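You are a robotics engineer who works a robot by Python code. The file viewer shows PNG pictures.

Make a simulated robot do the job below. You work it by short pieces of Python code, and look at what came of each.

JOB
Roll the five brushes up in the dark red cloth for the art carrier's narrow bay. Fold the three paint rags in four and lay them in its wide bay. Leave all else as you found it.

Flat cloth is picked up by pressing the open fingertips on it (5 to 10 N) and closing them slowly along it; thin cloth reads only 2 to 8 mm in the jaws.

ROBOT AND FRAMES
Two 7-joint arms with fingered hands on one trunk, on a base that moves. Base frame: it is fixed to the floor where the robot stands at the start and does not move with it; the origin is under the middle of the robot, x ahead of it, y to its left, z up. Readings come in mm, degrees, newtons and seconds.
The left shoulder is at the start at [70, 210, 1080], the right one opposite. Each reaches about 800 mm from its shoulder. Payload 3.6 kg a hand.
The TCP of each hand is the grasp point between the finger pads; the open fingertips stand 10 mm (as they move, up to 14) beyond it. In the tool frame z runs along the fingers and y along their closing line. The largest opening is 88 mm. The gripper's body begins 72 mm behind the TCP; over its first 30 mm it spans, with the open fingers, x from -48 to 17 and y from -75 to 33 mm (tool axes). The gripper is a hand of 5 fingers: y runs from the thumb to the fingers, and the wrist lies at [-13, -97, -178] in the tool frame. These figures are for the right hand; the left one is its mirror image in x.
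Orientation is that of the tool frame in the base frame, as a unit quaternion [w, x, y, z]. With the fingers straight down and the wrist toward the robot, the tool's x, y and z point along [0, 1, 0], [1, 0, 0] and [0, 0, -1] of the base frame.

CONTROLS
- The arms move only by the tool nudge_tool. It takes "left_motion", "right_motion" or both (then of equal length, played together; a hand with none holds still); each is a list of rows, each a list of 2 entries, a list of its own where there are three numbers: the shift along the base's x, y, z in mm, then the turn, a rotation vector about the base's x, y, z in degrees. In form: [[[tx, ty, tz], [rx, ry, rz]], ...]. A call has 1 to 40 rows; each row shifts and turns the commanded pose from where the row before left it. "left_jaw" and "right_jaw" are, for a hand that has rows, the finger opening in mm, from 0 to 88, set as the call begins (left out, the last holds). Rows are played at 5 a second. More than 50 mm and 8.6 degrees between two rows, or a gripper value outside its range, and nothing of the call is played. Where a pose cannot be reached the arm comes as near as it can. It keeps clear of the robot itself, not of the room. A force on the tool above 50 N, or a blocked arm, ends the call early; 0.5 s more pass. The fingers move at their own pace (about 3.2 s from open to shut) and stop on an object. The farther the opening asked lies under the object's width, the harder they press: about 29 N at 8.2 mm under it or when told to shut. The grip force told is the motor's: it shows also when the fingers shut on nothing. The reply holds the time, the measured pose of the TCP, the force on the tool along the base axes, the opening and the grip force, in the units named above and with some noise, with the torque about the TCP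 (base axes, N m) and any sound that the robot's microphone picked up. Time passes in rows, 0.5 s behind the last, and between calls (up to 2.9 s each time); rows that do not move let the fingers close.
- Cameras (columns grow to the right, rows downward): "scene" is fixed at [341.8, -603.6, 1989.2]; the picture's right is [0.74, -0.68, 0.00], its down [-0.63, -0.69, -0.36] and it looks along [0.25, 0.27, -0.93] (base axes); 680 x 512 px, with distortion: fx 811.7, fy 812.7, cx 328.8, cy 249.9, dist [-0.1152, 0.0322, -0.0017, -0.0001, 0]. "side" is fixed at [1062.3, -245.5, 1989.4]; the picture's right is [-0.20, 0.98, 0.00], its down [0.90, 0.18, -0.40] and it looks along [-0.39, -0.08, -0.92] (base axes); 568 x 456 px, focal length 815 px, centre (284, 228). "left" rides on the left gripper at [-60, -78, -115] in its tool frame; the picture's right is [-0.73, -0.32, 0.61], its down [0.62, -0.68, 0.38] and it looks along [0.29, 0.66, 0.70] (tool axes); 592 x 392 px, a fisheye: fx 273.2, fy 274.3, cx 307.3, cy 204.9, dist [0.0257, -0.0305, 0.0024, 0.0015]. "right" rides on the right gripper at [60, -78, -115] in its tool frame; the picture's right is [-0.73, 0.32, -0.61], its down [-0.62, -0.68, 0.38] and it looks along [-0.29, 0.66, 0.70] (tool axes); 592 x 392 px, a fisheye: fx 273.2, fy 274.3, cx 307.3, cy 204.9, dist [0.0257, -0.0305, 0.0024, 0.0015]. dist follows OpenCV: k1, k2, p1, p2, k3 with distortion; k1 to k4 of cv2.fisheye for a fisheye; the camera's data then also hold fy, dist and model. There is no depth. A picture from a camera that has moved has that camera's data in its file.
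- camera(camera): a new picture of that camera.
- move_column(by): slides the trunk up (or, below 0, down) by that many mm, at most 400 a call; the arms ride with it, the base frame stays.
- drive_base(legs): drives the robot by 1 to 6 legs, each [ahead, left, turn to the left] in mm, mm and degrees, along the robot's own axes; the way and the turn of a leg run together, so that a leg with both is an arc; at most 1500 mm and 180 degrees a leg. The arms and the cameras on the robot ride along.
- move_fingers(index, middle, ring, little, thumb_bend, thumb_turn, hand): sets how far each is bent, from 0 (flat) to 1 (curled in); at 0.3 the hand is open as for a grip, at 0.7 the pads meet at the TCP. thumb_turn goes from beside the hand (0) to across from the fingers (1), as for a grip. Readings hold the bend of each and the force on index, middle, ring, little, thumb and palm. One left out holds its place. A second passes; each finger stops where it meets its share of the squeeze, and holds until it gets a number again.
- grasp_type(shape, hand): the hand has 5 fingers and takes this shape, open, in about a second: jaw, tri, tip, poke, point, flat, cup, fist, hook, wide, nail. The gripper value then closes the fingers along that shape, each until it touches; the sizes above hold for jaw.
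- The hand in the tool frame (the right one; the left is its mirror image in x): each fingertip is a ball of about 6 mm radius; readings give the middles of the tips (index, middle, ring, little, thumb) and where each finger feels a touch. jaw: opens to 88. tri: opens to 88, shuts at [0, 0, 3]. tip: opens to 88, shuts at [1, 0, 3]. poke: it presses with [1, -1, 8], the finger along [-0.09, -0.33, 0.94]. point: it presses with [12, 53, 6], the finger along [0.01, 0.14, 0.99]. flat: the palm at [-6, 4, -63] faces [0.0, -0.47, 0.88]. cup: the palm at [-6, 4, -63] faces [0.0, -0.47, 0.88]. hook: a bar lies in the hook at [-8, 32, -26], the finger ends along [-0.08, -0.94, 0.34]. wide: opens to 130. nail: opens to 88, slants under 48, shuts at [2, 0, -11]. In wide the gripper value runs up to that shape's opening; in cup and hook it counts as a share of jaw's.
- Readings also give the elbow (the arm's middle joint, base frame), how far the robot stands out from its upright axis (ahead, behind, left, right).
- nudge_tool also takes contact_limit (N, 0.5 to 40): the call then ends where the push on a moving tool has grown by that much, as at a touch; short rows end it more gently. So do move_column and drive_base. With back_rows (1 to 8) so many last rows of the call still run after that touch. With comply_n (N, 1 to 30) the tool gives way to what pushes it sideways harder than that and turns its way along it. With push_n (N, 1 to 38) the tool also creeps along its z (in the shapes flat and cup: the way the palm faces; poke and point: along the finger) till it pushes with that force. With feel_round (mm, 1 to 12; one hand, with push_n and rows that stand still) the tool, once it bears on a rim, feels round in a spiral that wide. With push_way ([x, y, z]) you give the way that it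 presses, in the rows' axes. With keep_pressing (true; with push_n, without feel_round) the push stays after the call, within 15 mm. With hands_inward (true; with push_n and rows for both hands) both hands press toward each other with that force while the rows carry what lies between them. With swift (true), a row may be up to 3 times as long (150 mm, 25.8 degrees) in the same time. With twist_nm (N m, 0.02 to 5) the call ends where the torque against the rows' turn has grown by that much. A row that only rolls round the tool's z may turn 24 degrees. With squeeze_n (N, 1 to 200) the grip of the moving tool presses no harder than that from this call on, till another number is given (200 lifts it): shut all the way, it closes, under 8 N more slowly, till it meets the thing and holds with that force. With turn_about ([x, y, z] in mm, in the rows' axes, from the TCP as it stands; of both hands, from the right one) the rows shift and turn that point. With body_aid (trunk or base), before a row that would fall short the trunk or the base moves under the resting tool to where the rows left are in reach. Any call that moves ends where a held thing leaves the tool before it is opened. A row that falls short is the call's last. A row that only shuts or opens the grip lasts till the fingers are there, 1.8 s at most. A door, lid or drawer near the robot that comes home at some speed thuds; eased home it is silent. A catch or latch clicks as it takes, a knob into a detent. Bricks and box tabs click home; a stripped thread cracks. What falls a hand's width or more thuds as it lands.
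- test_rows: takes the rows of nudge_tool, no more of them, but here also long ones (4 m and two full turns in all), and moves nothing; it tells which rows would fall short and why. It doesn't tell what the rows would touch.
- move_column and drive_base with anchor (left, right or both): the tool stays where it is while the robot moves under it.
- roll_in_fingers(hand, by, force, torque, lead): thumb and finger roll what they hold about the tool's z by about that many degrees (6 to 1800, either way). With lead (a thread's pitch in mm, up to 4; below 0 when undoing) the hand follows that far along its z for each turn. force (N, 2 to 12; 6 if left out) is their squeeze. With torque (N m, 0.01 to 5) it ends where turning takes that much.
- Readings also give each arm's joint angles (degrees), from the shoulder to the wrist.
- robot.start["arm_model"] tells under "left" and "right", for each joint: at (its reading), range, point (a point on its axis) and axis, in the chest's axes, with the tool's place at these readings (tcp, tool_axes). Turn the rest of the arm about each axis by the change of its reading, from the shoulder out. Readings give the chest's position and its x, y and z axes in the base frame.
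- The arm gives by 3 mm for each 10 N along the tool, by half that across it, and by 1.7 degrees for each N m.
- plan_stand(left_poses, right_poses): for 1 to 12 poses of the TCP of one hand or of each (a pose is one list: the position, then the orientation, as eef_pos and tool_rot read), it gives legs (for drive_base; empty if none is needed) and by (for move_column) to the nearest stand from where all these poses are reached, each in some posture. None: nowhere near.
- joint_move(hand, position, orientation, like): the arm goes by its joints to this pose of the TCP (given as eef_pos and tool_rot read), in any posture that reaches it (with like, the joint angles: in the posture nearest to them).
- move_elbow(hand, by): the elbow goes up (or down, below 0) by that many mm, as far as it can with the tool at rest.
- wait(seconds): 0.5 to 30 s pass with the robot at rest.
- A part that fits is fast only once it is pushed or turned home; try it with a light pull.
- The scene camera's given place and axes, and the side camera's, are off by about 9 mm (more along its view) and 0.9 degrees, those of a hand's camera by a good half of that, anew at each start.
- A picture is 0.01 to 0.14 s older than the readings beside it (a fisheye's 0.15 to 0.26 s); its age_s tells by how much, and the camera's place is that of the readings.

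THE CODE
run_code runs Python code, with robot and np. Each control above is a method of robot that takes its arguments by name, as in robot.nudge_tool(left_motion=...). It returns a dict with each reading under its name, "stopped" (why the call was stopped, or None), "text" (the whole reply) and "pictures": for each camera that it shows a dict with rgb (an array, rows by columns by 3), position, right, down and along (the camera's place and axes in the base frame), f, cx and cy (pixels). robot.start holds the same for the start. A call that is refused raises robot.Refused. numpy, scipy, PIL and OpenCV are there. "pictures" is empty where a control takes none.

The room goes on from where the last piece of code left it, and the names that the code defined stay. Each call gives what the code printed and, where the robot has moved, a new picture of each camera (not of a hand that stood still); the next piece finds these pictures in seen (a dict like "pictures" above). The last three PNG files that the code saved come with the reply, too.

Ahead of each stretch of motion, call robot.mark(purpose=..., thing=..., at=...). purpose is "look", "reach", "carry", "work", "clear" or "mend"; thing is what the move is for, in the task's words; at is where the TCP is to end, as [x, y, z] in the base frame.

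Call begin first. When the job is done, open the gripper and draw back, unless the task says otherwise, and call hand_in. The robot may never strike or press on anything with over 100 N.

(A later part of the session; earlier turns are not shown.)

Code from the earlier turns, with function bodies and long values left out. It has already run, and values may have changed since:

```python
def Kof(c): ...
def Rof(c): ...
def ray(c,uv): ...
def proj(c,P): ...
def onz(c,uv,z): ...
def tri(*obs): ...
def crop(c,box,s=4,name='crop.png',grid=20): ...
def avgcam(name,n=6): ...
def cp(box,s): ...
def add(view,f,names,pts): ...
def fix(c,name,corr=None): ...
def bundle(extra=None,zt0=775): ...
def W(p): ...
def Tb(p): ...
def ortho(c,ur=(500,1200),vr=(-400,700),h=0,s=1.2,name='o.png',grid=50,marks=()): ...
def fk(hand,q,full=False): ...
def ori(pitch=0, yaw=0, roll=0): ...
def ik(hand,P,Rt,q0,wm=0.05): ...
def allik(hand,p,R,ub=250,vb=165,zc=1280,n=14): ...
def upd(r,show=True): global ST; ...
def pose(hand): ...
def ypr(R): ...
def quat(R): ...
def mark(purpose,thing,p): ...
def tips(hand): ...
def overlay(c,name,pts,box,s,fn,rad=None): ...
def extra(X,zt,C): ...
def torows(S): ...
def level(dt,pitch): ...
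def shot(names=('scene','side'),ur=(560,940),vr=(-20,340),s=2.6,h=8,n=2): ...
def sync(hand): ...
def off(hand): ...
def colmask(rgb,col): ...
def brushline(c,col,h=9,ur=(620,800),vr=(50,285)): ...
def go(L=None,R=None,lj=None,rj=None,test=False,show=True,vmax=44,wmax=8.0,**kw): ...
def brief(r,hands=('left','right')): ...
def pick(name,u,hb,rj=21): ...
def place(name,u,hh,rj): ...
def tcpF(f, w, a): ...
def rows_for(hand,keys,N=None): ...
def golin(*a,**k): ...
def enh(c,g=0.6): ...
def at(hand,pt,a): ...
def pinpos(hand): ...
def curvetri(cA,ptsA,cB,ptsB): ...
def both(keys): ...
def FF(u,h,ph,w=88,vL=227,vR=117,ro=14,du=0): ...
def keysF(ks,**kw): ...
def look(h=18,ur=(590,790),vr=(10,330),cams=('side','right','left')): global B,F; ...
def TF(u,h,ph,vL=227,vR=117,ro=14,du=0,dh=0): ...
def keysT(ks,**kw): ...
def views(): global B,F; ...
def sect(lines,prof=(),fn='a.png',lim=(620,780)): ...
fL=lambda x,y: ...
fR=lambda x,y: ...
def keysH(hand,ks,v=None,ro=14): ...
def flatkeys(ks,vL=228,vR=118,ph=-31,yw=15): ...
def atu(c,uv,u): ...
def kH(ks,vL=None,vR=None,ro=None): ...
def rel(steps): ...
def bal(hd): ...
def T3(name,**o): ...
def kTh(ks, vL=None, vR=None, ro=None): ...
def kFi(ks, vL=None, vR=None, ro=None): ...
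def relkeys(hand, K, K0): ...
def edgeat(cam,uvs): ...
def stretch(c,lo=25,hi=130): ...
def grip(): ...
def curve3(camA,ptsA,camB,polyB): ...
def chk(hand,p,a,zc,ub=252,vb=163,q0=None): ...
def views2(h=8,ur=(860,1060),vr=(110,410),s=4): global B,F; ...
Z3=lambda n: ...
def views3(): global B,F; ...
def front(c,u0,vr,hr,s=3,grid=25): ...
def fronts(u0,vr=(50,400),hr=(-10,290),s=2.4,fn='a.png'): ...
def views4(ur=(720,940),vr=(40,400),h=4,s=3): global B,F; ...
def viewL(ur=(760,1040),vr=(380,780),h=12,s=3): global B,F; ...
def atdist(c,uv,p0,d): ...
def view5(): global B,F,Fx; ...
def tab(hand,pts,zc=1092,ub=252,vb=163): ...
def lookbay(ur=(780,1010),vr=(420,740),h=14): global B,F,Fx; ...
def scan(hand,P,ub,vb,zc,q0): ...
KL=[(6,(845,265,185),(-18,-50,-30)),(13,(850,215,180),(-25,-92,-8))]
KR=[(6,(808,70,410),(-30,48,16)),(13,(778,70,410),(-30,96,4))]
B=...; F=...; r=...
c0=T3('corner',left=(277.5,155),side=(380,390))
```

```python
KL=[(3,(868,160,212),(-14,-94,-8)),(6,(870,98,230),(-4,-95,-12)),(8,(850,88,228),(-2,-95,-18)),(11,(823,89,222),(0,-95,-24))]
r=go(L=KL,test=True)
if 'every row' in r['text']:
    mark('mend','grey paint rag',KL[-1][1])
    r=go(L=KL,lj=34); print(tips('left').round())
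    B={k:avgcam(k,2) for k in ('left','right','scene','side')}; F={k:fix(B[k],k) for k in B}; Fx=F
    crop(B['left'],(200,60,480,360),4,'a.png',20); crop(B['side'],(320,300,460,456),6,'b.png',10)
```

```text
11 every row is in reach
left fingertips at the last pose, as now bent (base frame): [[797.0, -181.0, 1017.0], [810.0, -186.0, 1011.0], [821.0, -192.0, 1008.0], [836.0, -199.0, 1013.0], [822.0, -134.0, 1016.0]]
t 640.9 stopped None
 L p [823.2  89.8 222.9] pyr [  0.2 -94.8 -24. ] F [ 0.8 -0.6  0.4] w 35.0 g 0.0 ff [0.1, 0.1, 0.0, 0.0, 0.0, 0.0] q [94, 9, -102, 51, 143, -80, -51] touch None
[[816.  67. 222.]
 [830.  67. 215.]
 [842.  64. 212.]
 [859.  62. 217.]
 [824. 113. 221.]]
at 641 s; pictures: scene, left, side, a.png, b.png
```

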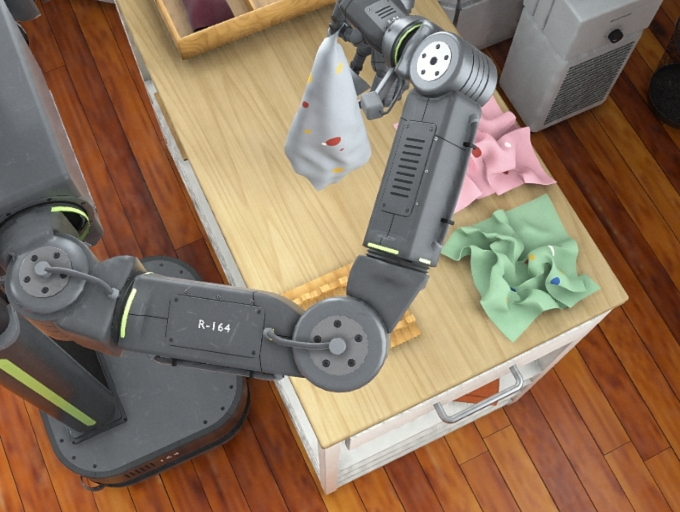

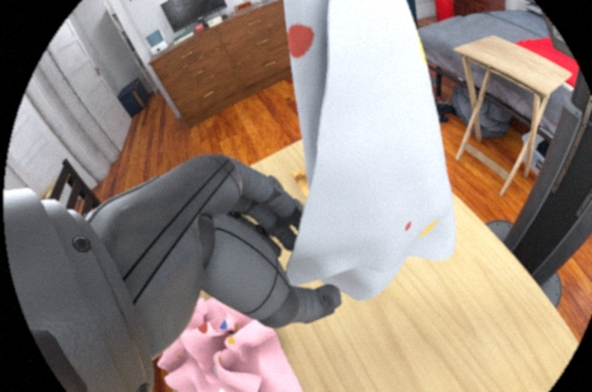

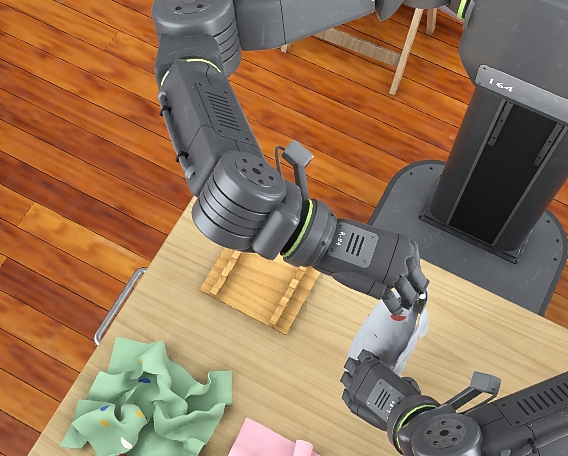

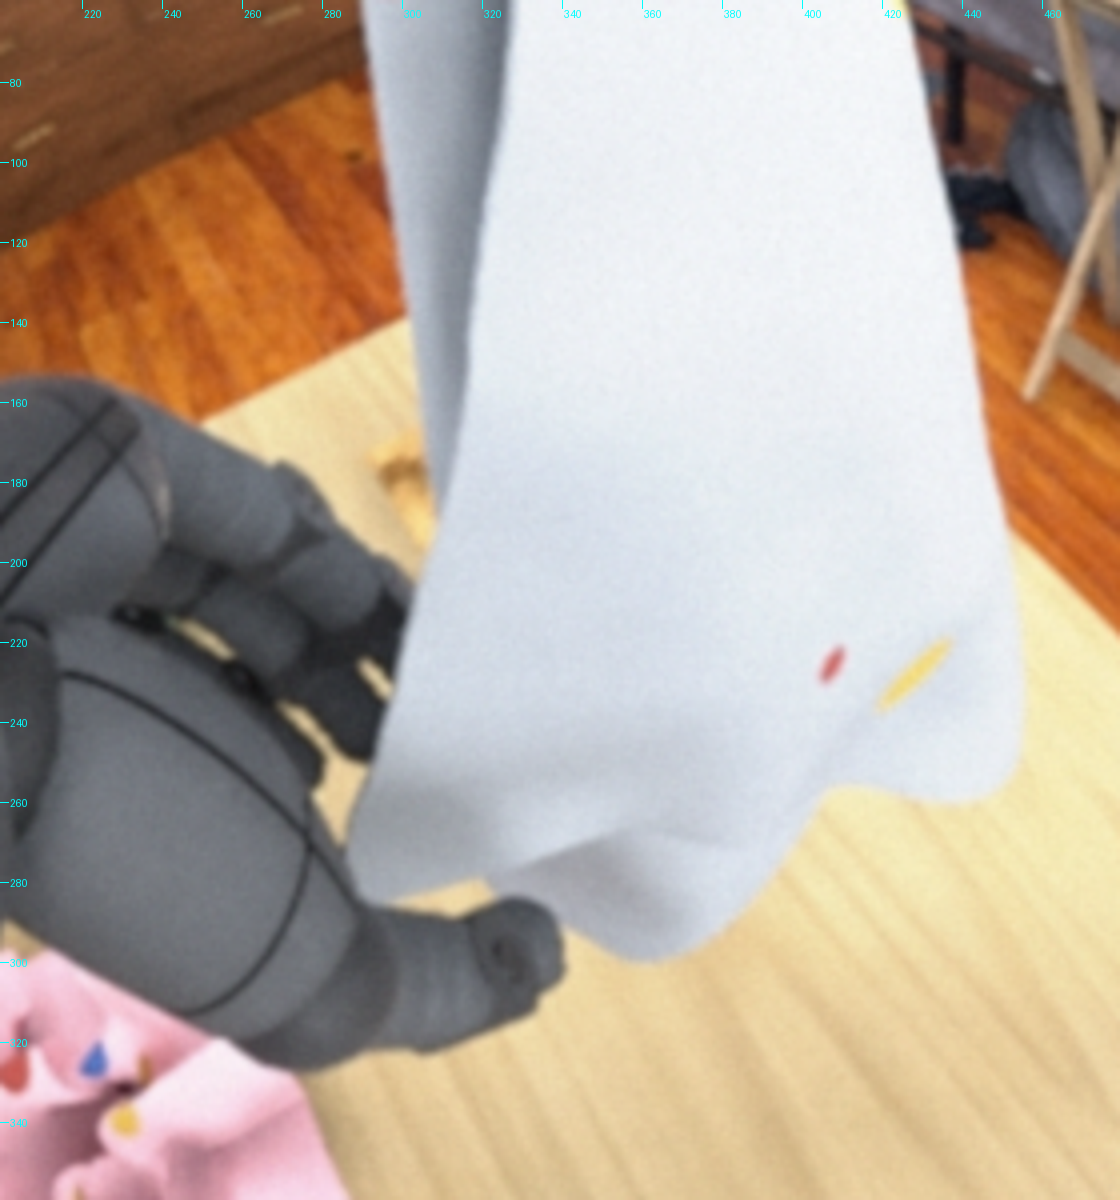

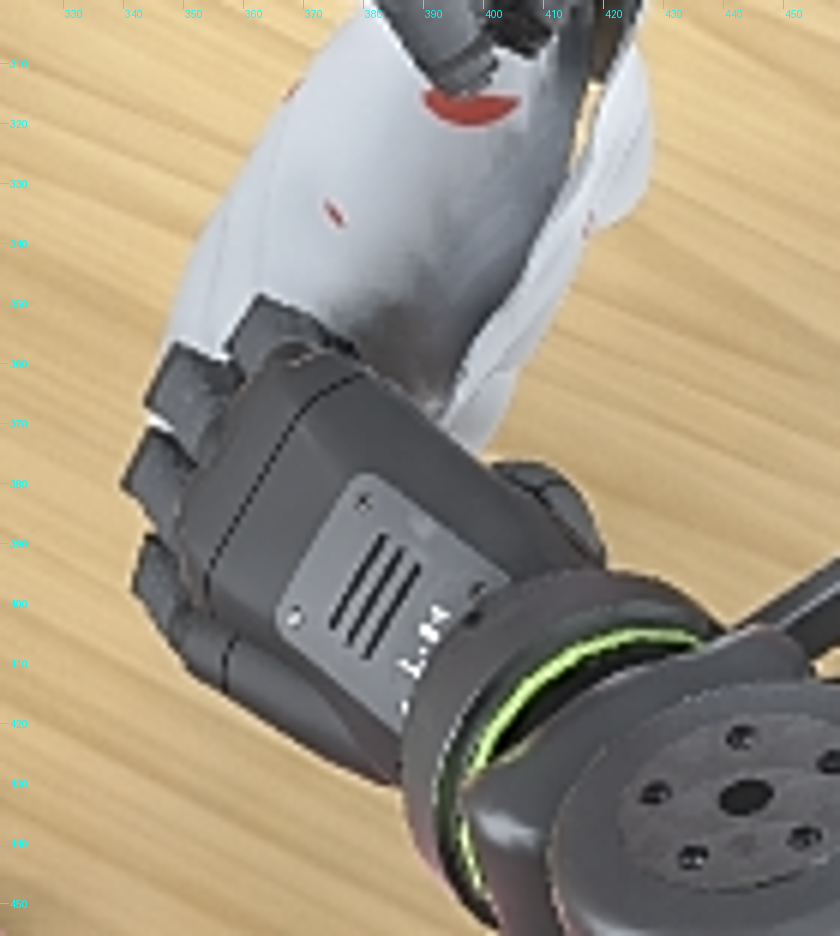

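```python
r=go(L=[(1,(822,89.5,222),(0,-95,-24)),(6,(822,89.5,222),(0,-95,-24))],lj=0)
KL=[(4,(845,160,240),(-8,-78,-18)),(9,(845,265,285),(-18,-45,-10)),(15,(825,345,320),(-22,-14,-2))]
KR=[(4,(785,72,400),(-29,78,4)),(9,(805,88,362),(-26,46,4)),(15,(825,114,320),(-22,14,4))]
r=go(L=KL,R=KR,test=True)
if 'every row' in r['text']:
    mark('work','grey paint rag',KL[-1][1])
    r=go(L=KL,R=KR); views3(); Fx=F; fronts(835,(50,420),(0,360),2,'b.png')
```

```text
t 642.7 stopped None
 L p [822.   90.1 222.7] pyr [  0.2 -94.8 -24. ] F [ 0.7 -0.6  0.5] w 0.0 g 0.1 ff [0.1, 0.0, 0.0, 0.1, 0.0, 0.1] q [94, 9, -102, 52, 143, -80, -51] touch None
16 every row is in reach
left fingertips at the last pose, as now bent (base frame): [[892.0, 78.0, 1115.0], [898.0, 91.0, 1113.0], [903.0, 104.0, 1116.0], [909.0, 116.0, 1126.0], [885.0, 88.0, 1111.0]]
right fingertips at the last pose, as now bent (base frame): [[825.0, -131.0, 1114.0], [822.0, -147.0, 1113.0], [819.0, -160.0, 1114.0], [817.0, -174.0, 1123.0], [822.0, -138.0, 1113.0]]
t 646.8 stopped None
 L p [824.1 346.  320.5] pyr [-22.1 -14.   -2. ] F [ 0.6 -9.2  0.3] w 0.0 g 28.6 ff [0.1, 0.0, 0.0, 0.1, 0.0, 0.1] q [129, 71, -121, 127, 56, -45, 60] touch None
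 R p [825.7 116.2 319.8] pyr [-22.1  14.3   3.7] F [-1.1  8.3  0.6] w 0.0 g 28.8 ff [0.1, 0.0, 0.0, 0.1, 0.0, 0.0] q [107, 34, -97, 121, 45, -68, 87] touch None
at 648 s; pictures: scene, right, left, side, c.png, a.png, b.png
```

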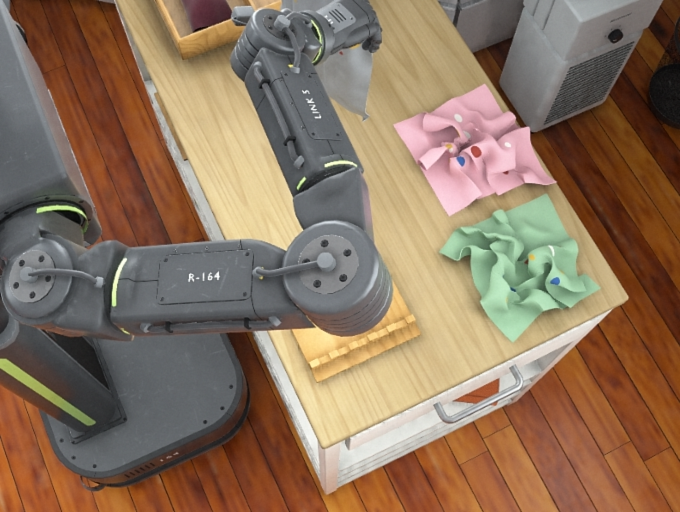

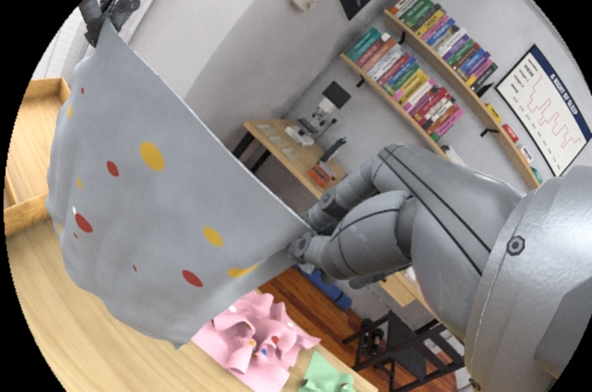

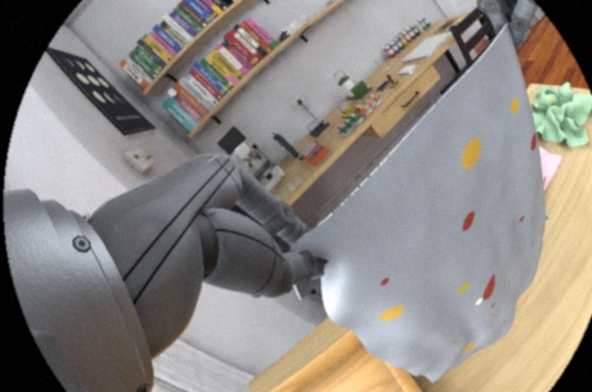

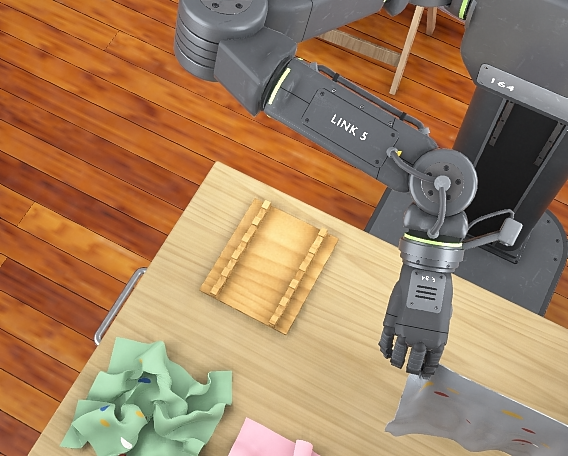

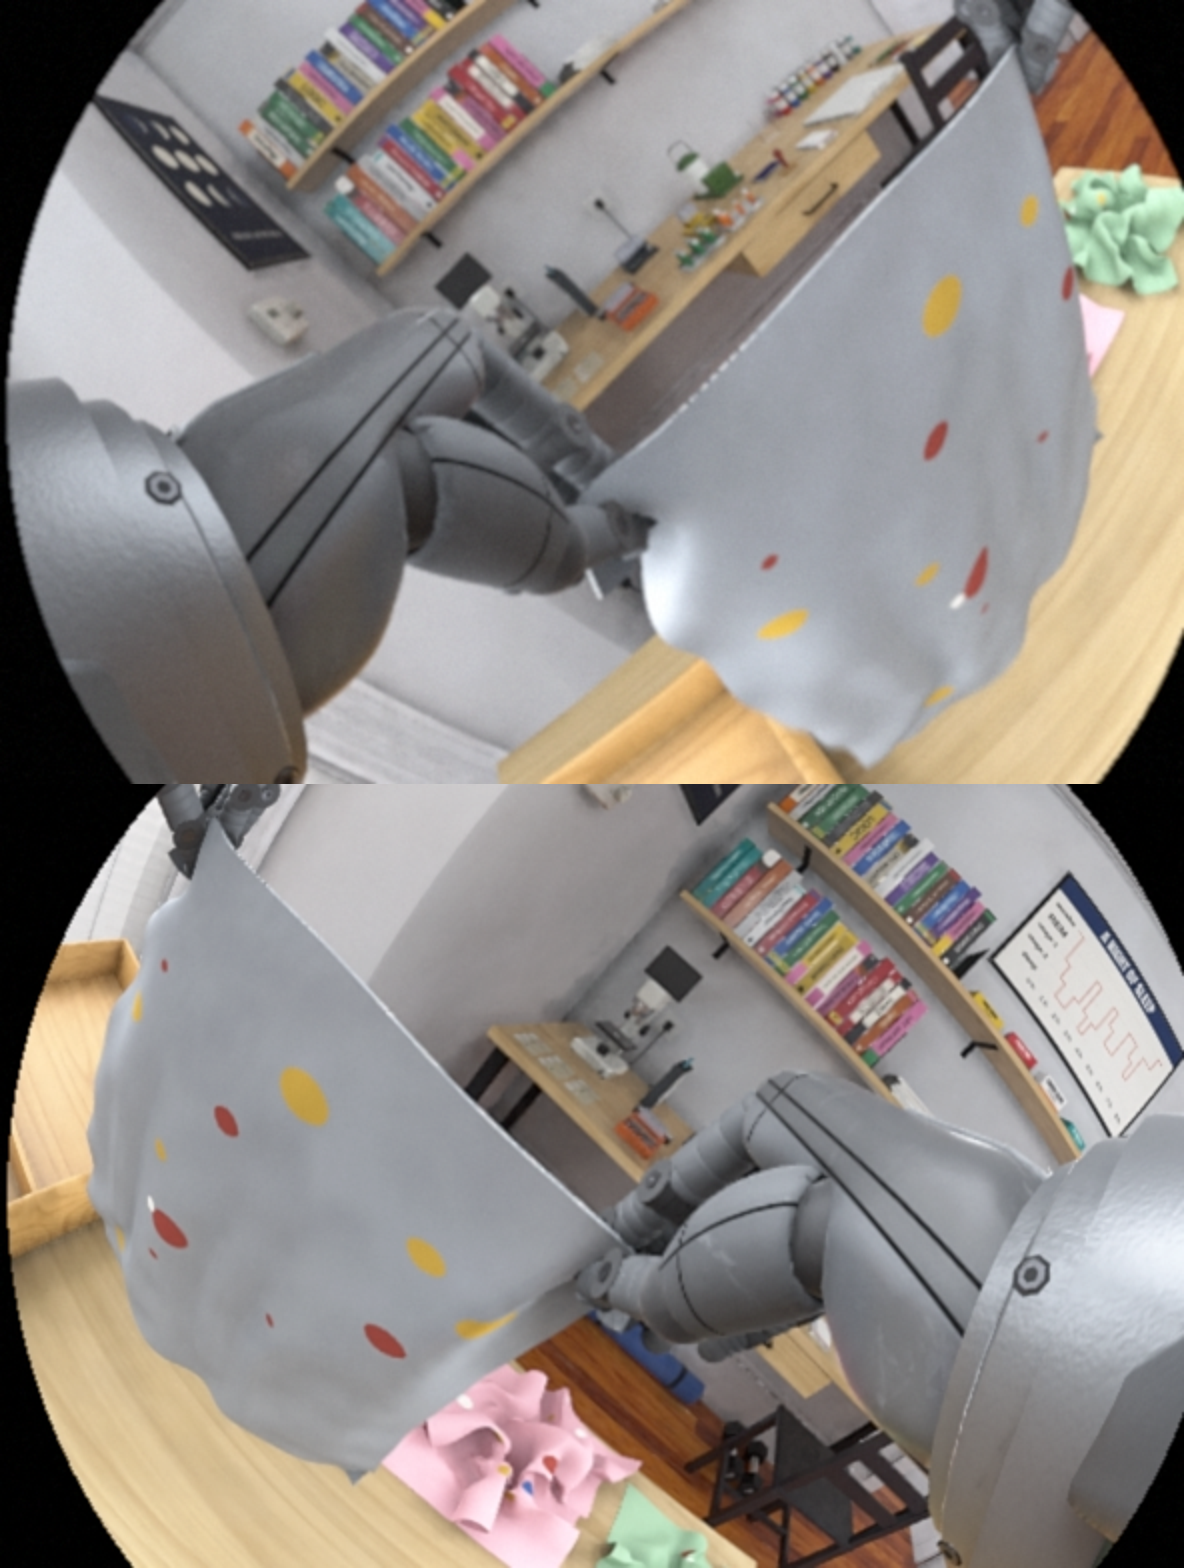

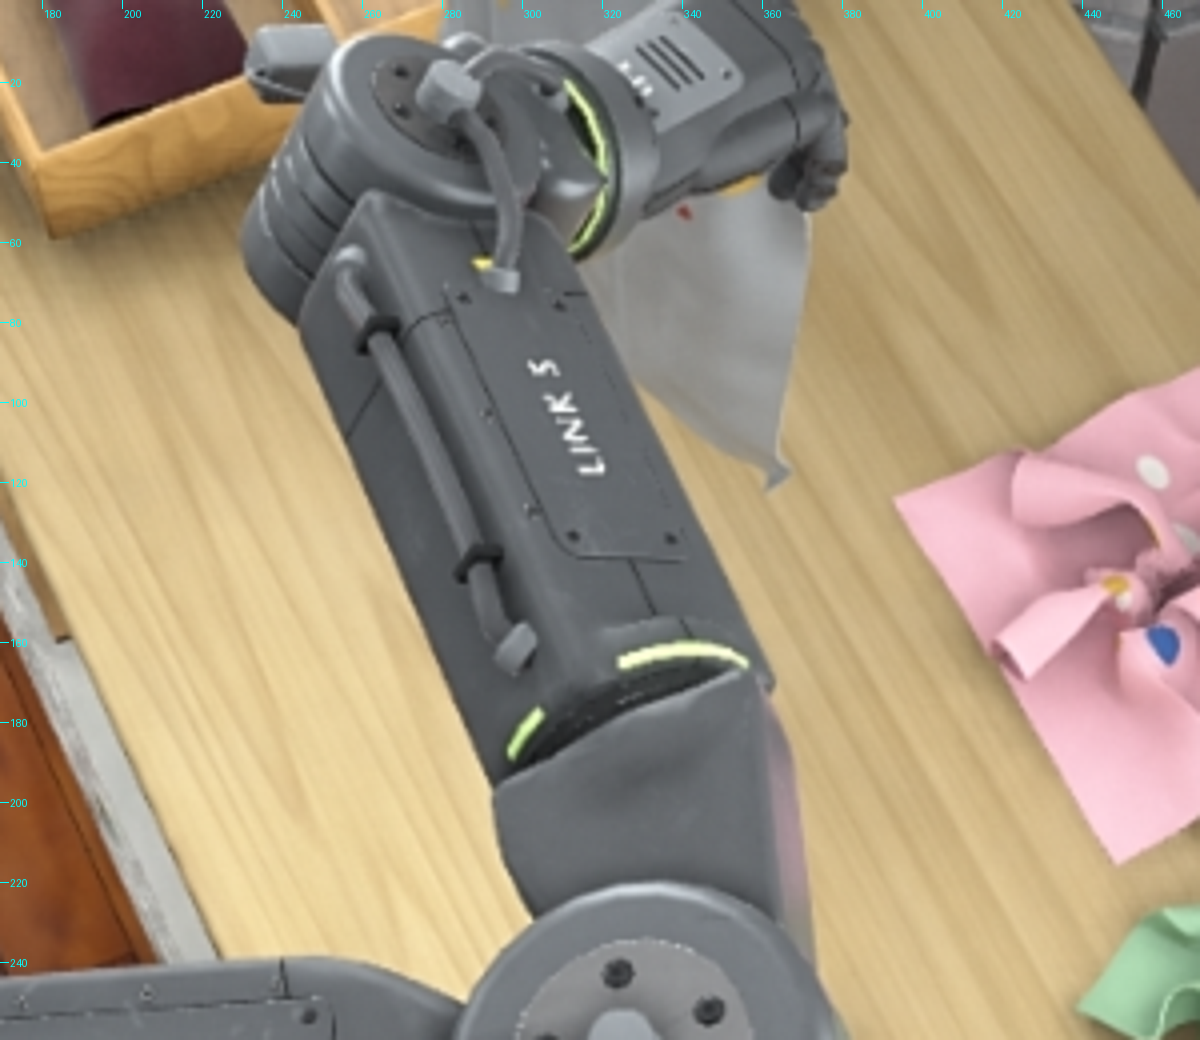

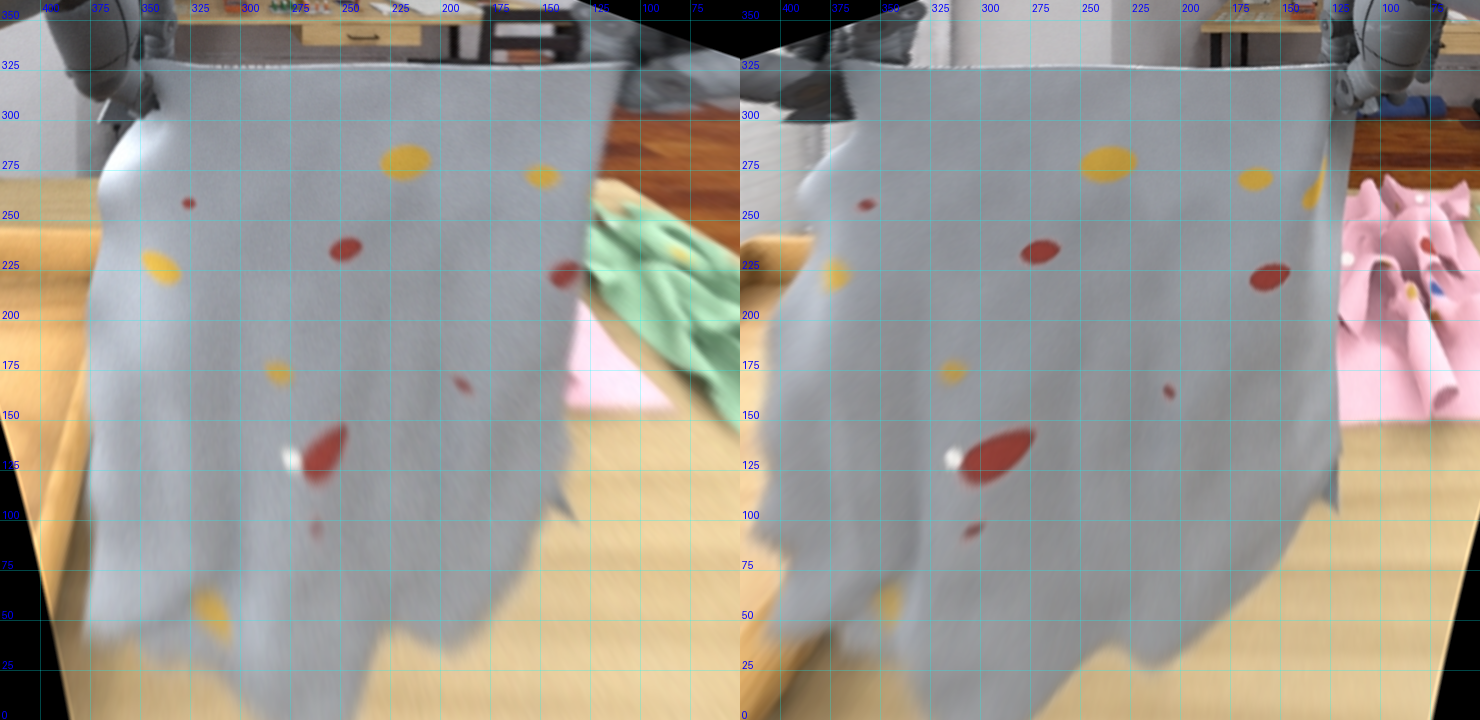

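```python
KL=[(5,(800,340,292),(-16,0,2))]
KR=[(5,(800,115,292),(-16,-4,-2))]
r=go(L=KL,R=KR,test=True)
if 'every row' in r['text']:
    mark('work','grey paint rag',KL[-1][1])
    r=go(L=KL,R=KR); views3(); Fx=F; fronts(810,(50,420),(0,360),2,'b.png'); crop(B['side'],(360,300,568,456),5,'a.png',10)
```

```text
5 every row is in reach
left fingertips at the last pose, as now bent (base frame): [[865.0, 81.0, 1086.0], [868.0, 96.0, 1086.0], [871.0, 110.0, 1089.0], [873.0, 123.0, 1100.0], [864.0, 89.0, 1086.0]]
right fingertips at the last pose, as now bent (base frame): [[807.0, -125.0, 1085.0], [793.0, -136.0, 1085.0], [788.0, -149.0, 1088.0], [783.0, -161.0, 1099.0], [800.0, -128.0, 1087.0]]
t 649.7 stopped None
 L p [799.4 342.3 292.3] pyr [-15.8  -0.2   2.1] F [ 1.8 -0.9  1.1] w 0.0 g 29.2 ff [0.1, 0.0, 0.0, 0.1, 0.1, 0.0] q [128, 64, -121, 133, 51, -66, 80] touch None
 R p [800.7 114.8 291.6] pyr [-16.1  -3.7  -1.9] F [ 0.   1.7 -0.6] w 0.0 g 29.1 ff [0.1, 0.0, 0.1, 0.1, 0.0, 0.0] q [122, 18, -112, 118, 59, -81, 110] touch None
at 651 s; pictures: scene, right, left, side, c.png, b.png, a.png
```

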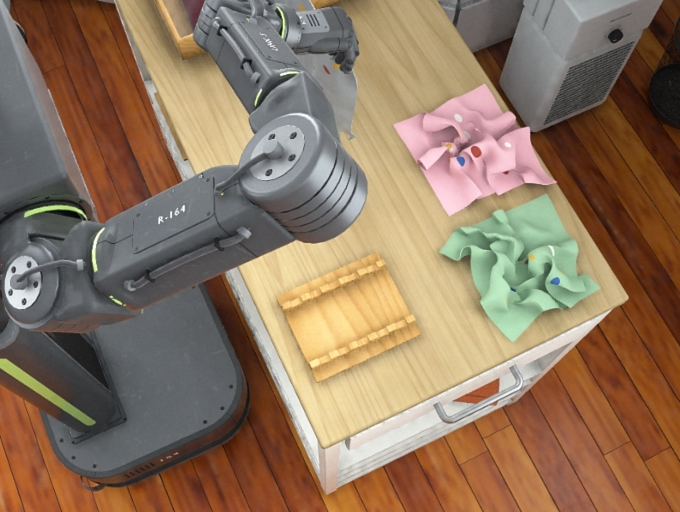

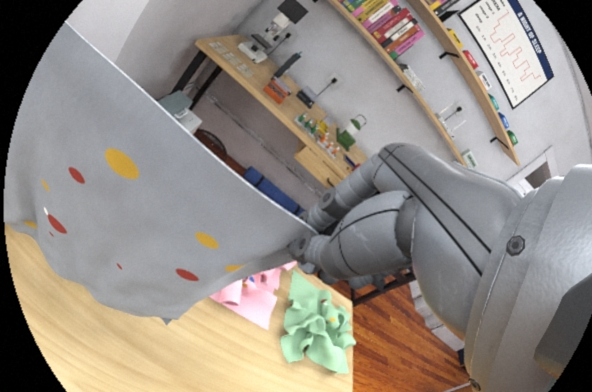

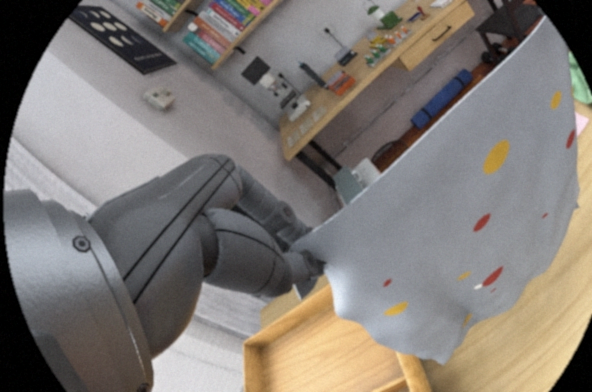

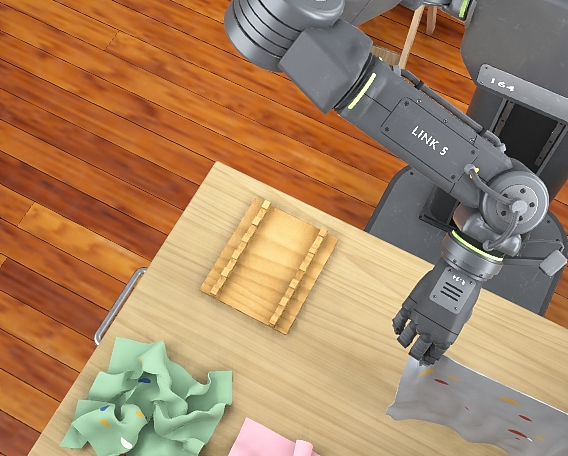

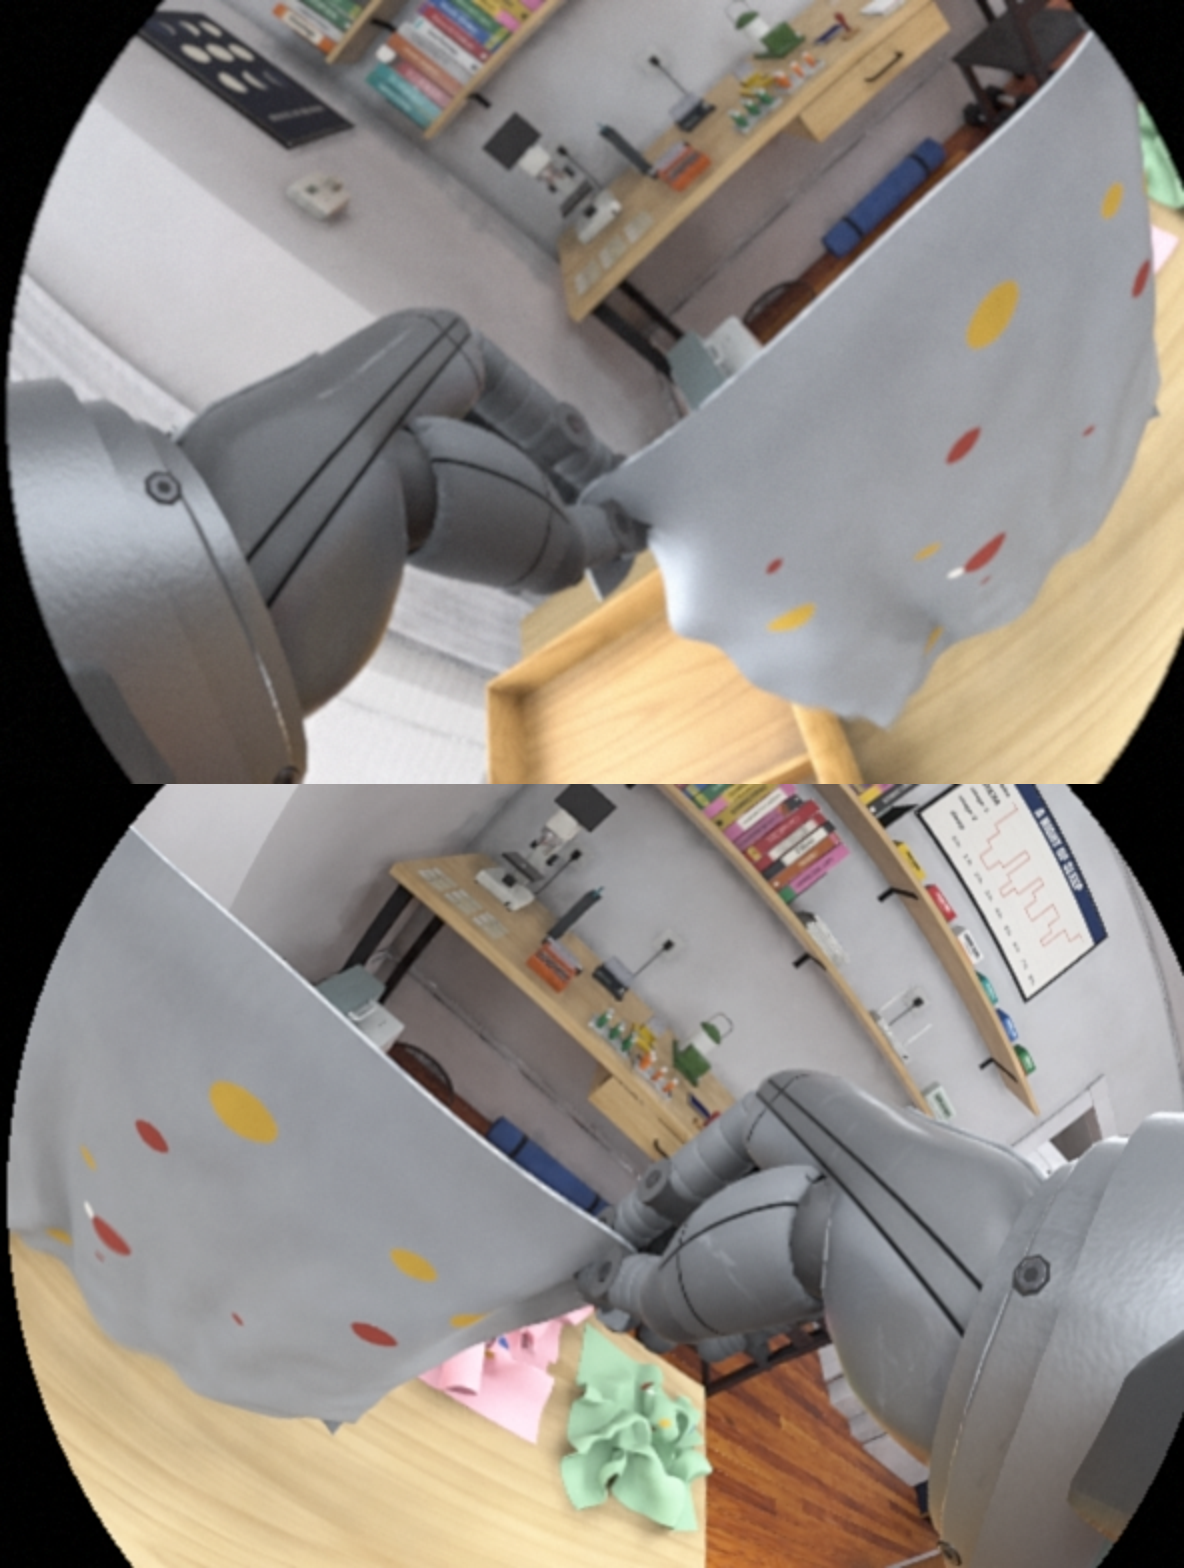

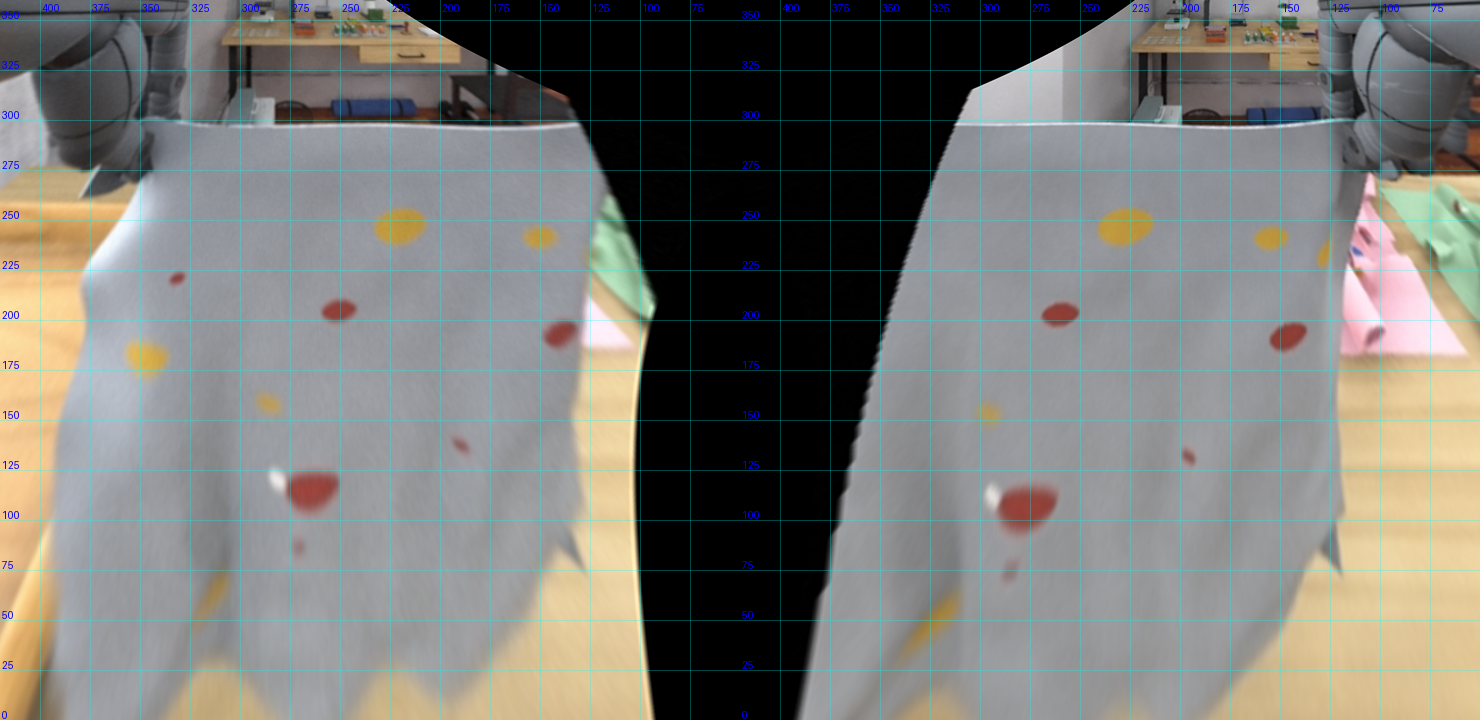

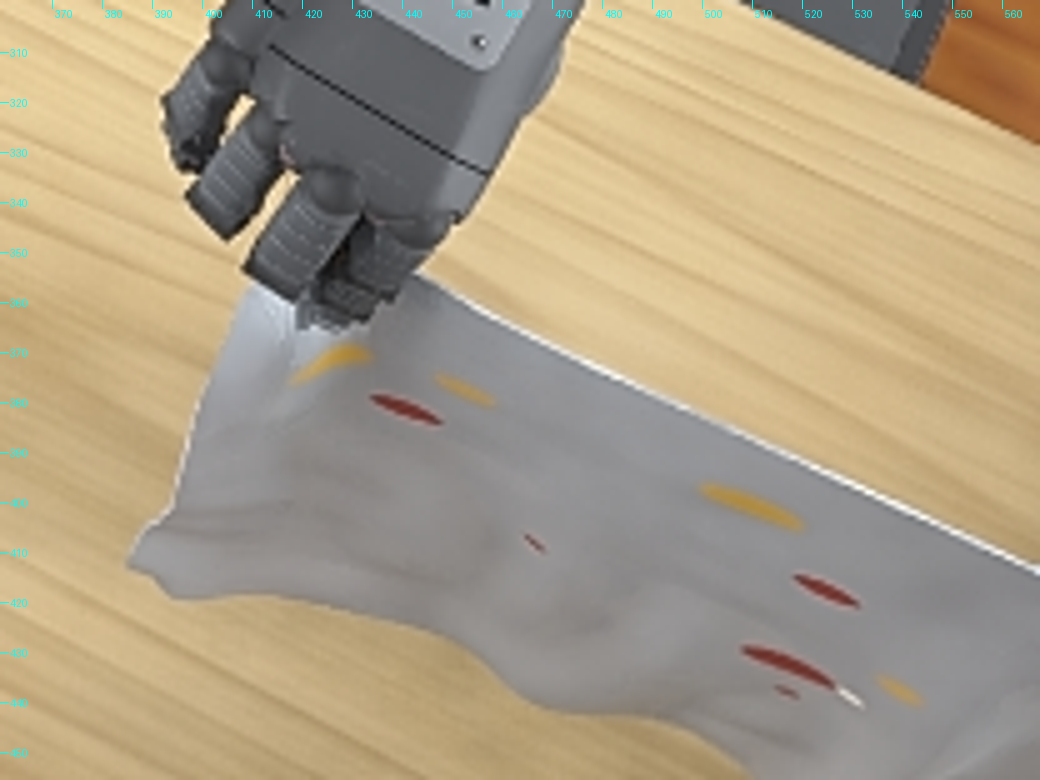

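```python
cb=T3('right bottom',scene=(351.5,139),side=(385.5,413)); T3('right bottom',right=(166.5,324),side=(385.5,413))
print(atdist(F['left'],(444,363),pose('left')[0],258))
T3('bigred',left=(493,276),right=(56,225),side=(518,433)); T3('smallred',left=(545,215),right=(119,267),side=(466.5,408))
T3('y',left=(497,157),right=(121,164),side=(510,400.5))
```

```text
right bottom [827.4 110.7  44.1] [1.0, 1.0]
right bottom [825.3 110.1  32.2] [0.2, 0.2]
[array([666., 249., 493.]), array([785., 367.,  36.])]
bigred [795.4 265.1 142.9] [0.8, 0.8, 0.5]
smallred [799.3 194.6 153.6] [0.6, 0.7, 0.5]
y [798.1 224.  259.4] [0.3, 0.2, 0.3]
at 651 s; pictures: none, as the robot has not moved
```

```python
def both(path,vl,vr,al=(0,2),ar=(-2,-2)):
    return [(n,(u,vl,h),(p,al[0],al[1])) for n,u,h,p in path],[(n,(u,vr,h),(p,ar[0],ar[1])) for n,u,h,p in path]
KL,KR=both([(2,801,272,-16),(4,822,252,-18),(7,862,212,-20),(10,902,165,-22),(13,925,122,-24)],339,113)
r=go(L=KL,R=KR,test=True)
if 'every row' in r['text']:
    mark('work','grey paint rag',KL[-1][1])
    r=go(L=KL,R=KR); views4((740,980),(60,400),4,3)
```

```text
13 every row is in reach
left fingertips at the last pose, as now bent (base frame): [[985.0, 43.0, 916.0], [987.0, 58.0, 916.0], [990.0, 72.0, 919.0], [990.0, 85.0, 929.0], [984.0, 51.0, 916.0]]
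right fingertips at the last pose, as now bent (base frame): [[927.0, -164.0, 916.0], [912.0, -175.0, 916.0], [908.0, -189.0, 918.0], [901.0, -200.0, 928.0], [919.0, -166.0, 917.0]]
t 654.6 stopped None
 L p [924.2 341.3 122. ] pyr [-23.7  -0.2   2.3] F [ 0.2 -1.2  0.8] w 0.0 g 29.2 ff [0.1, 0.0, 0.0, 0.1, 0.0, 0.1] q [96, 47, -124, 103, 11, -50, 104] touch None
 R p [924.8 113.4 121.6] pyr [-23.9  -1.7  -2.1] F [-0.7  1.2  0.2] w 0.0 g 28.8 ff [0.0, 0.0, 0.0, 0.0, 0.1, 0.0] q [92, 12, -120, 90, 25, -68, 110] touch None
at 655 s; pictures: scene, right, left, side, c.png, b.png, a.png
```

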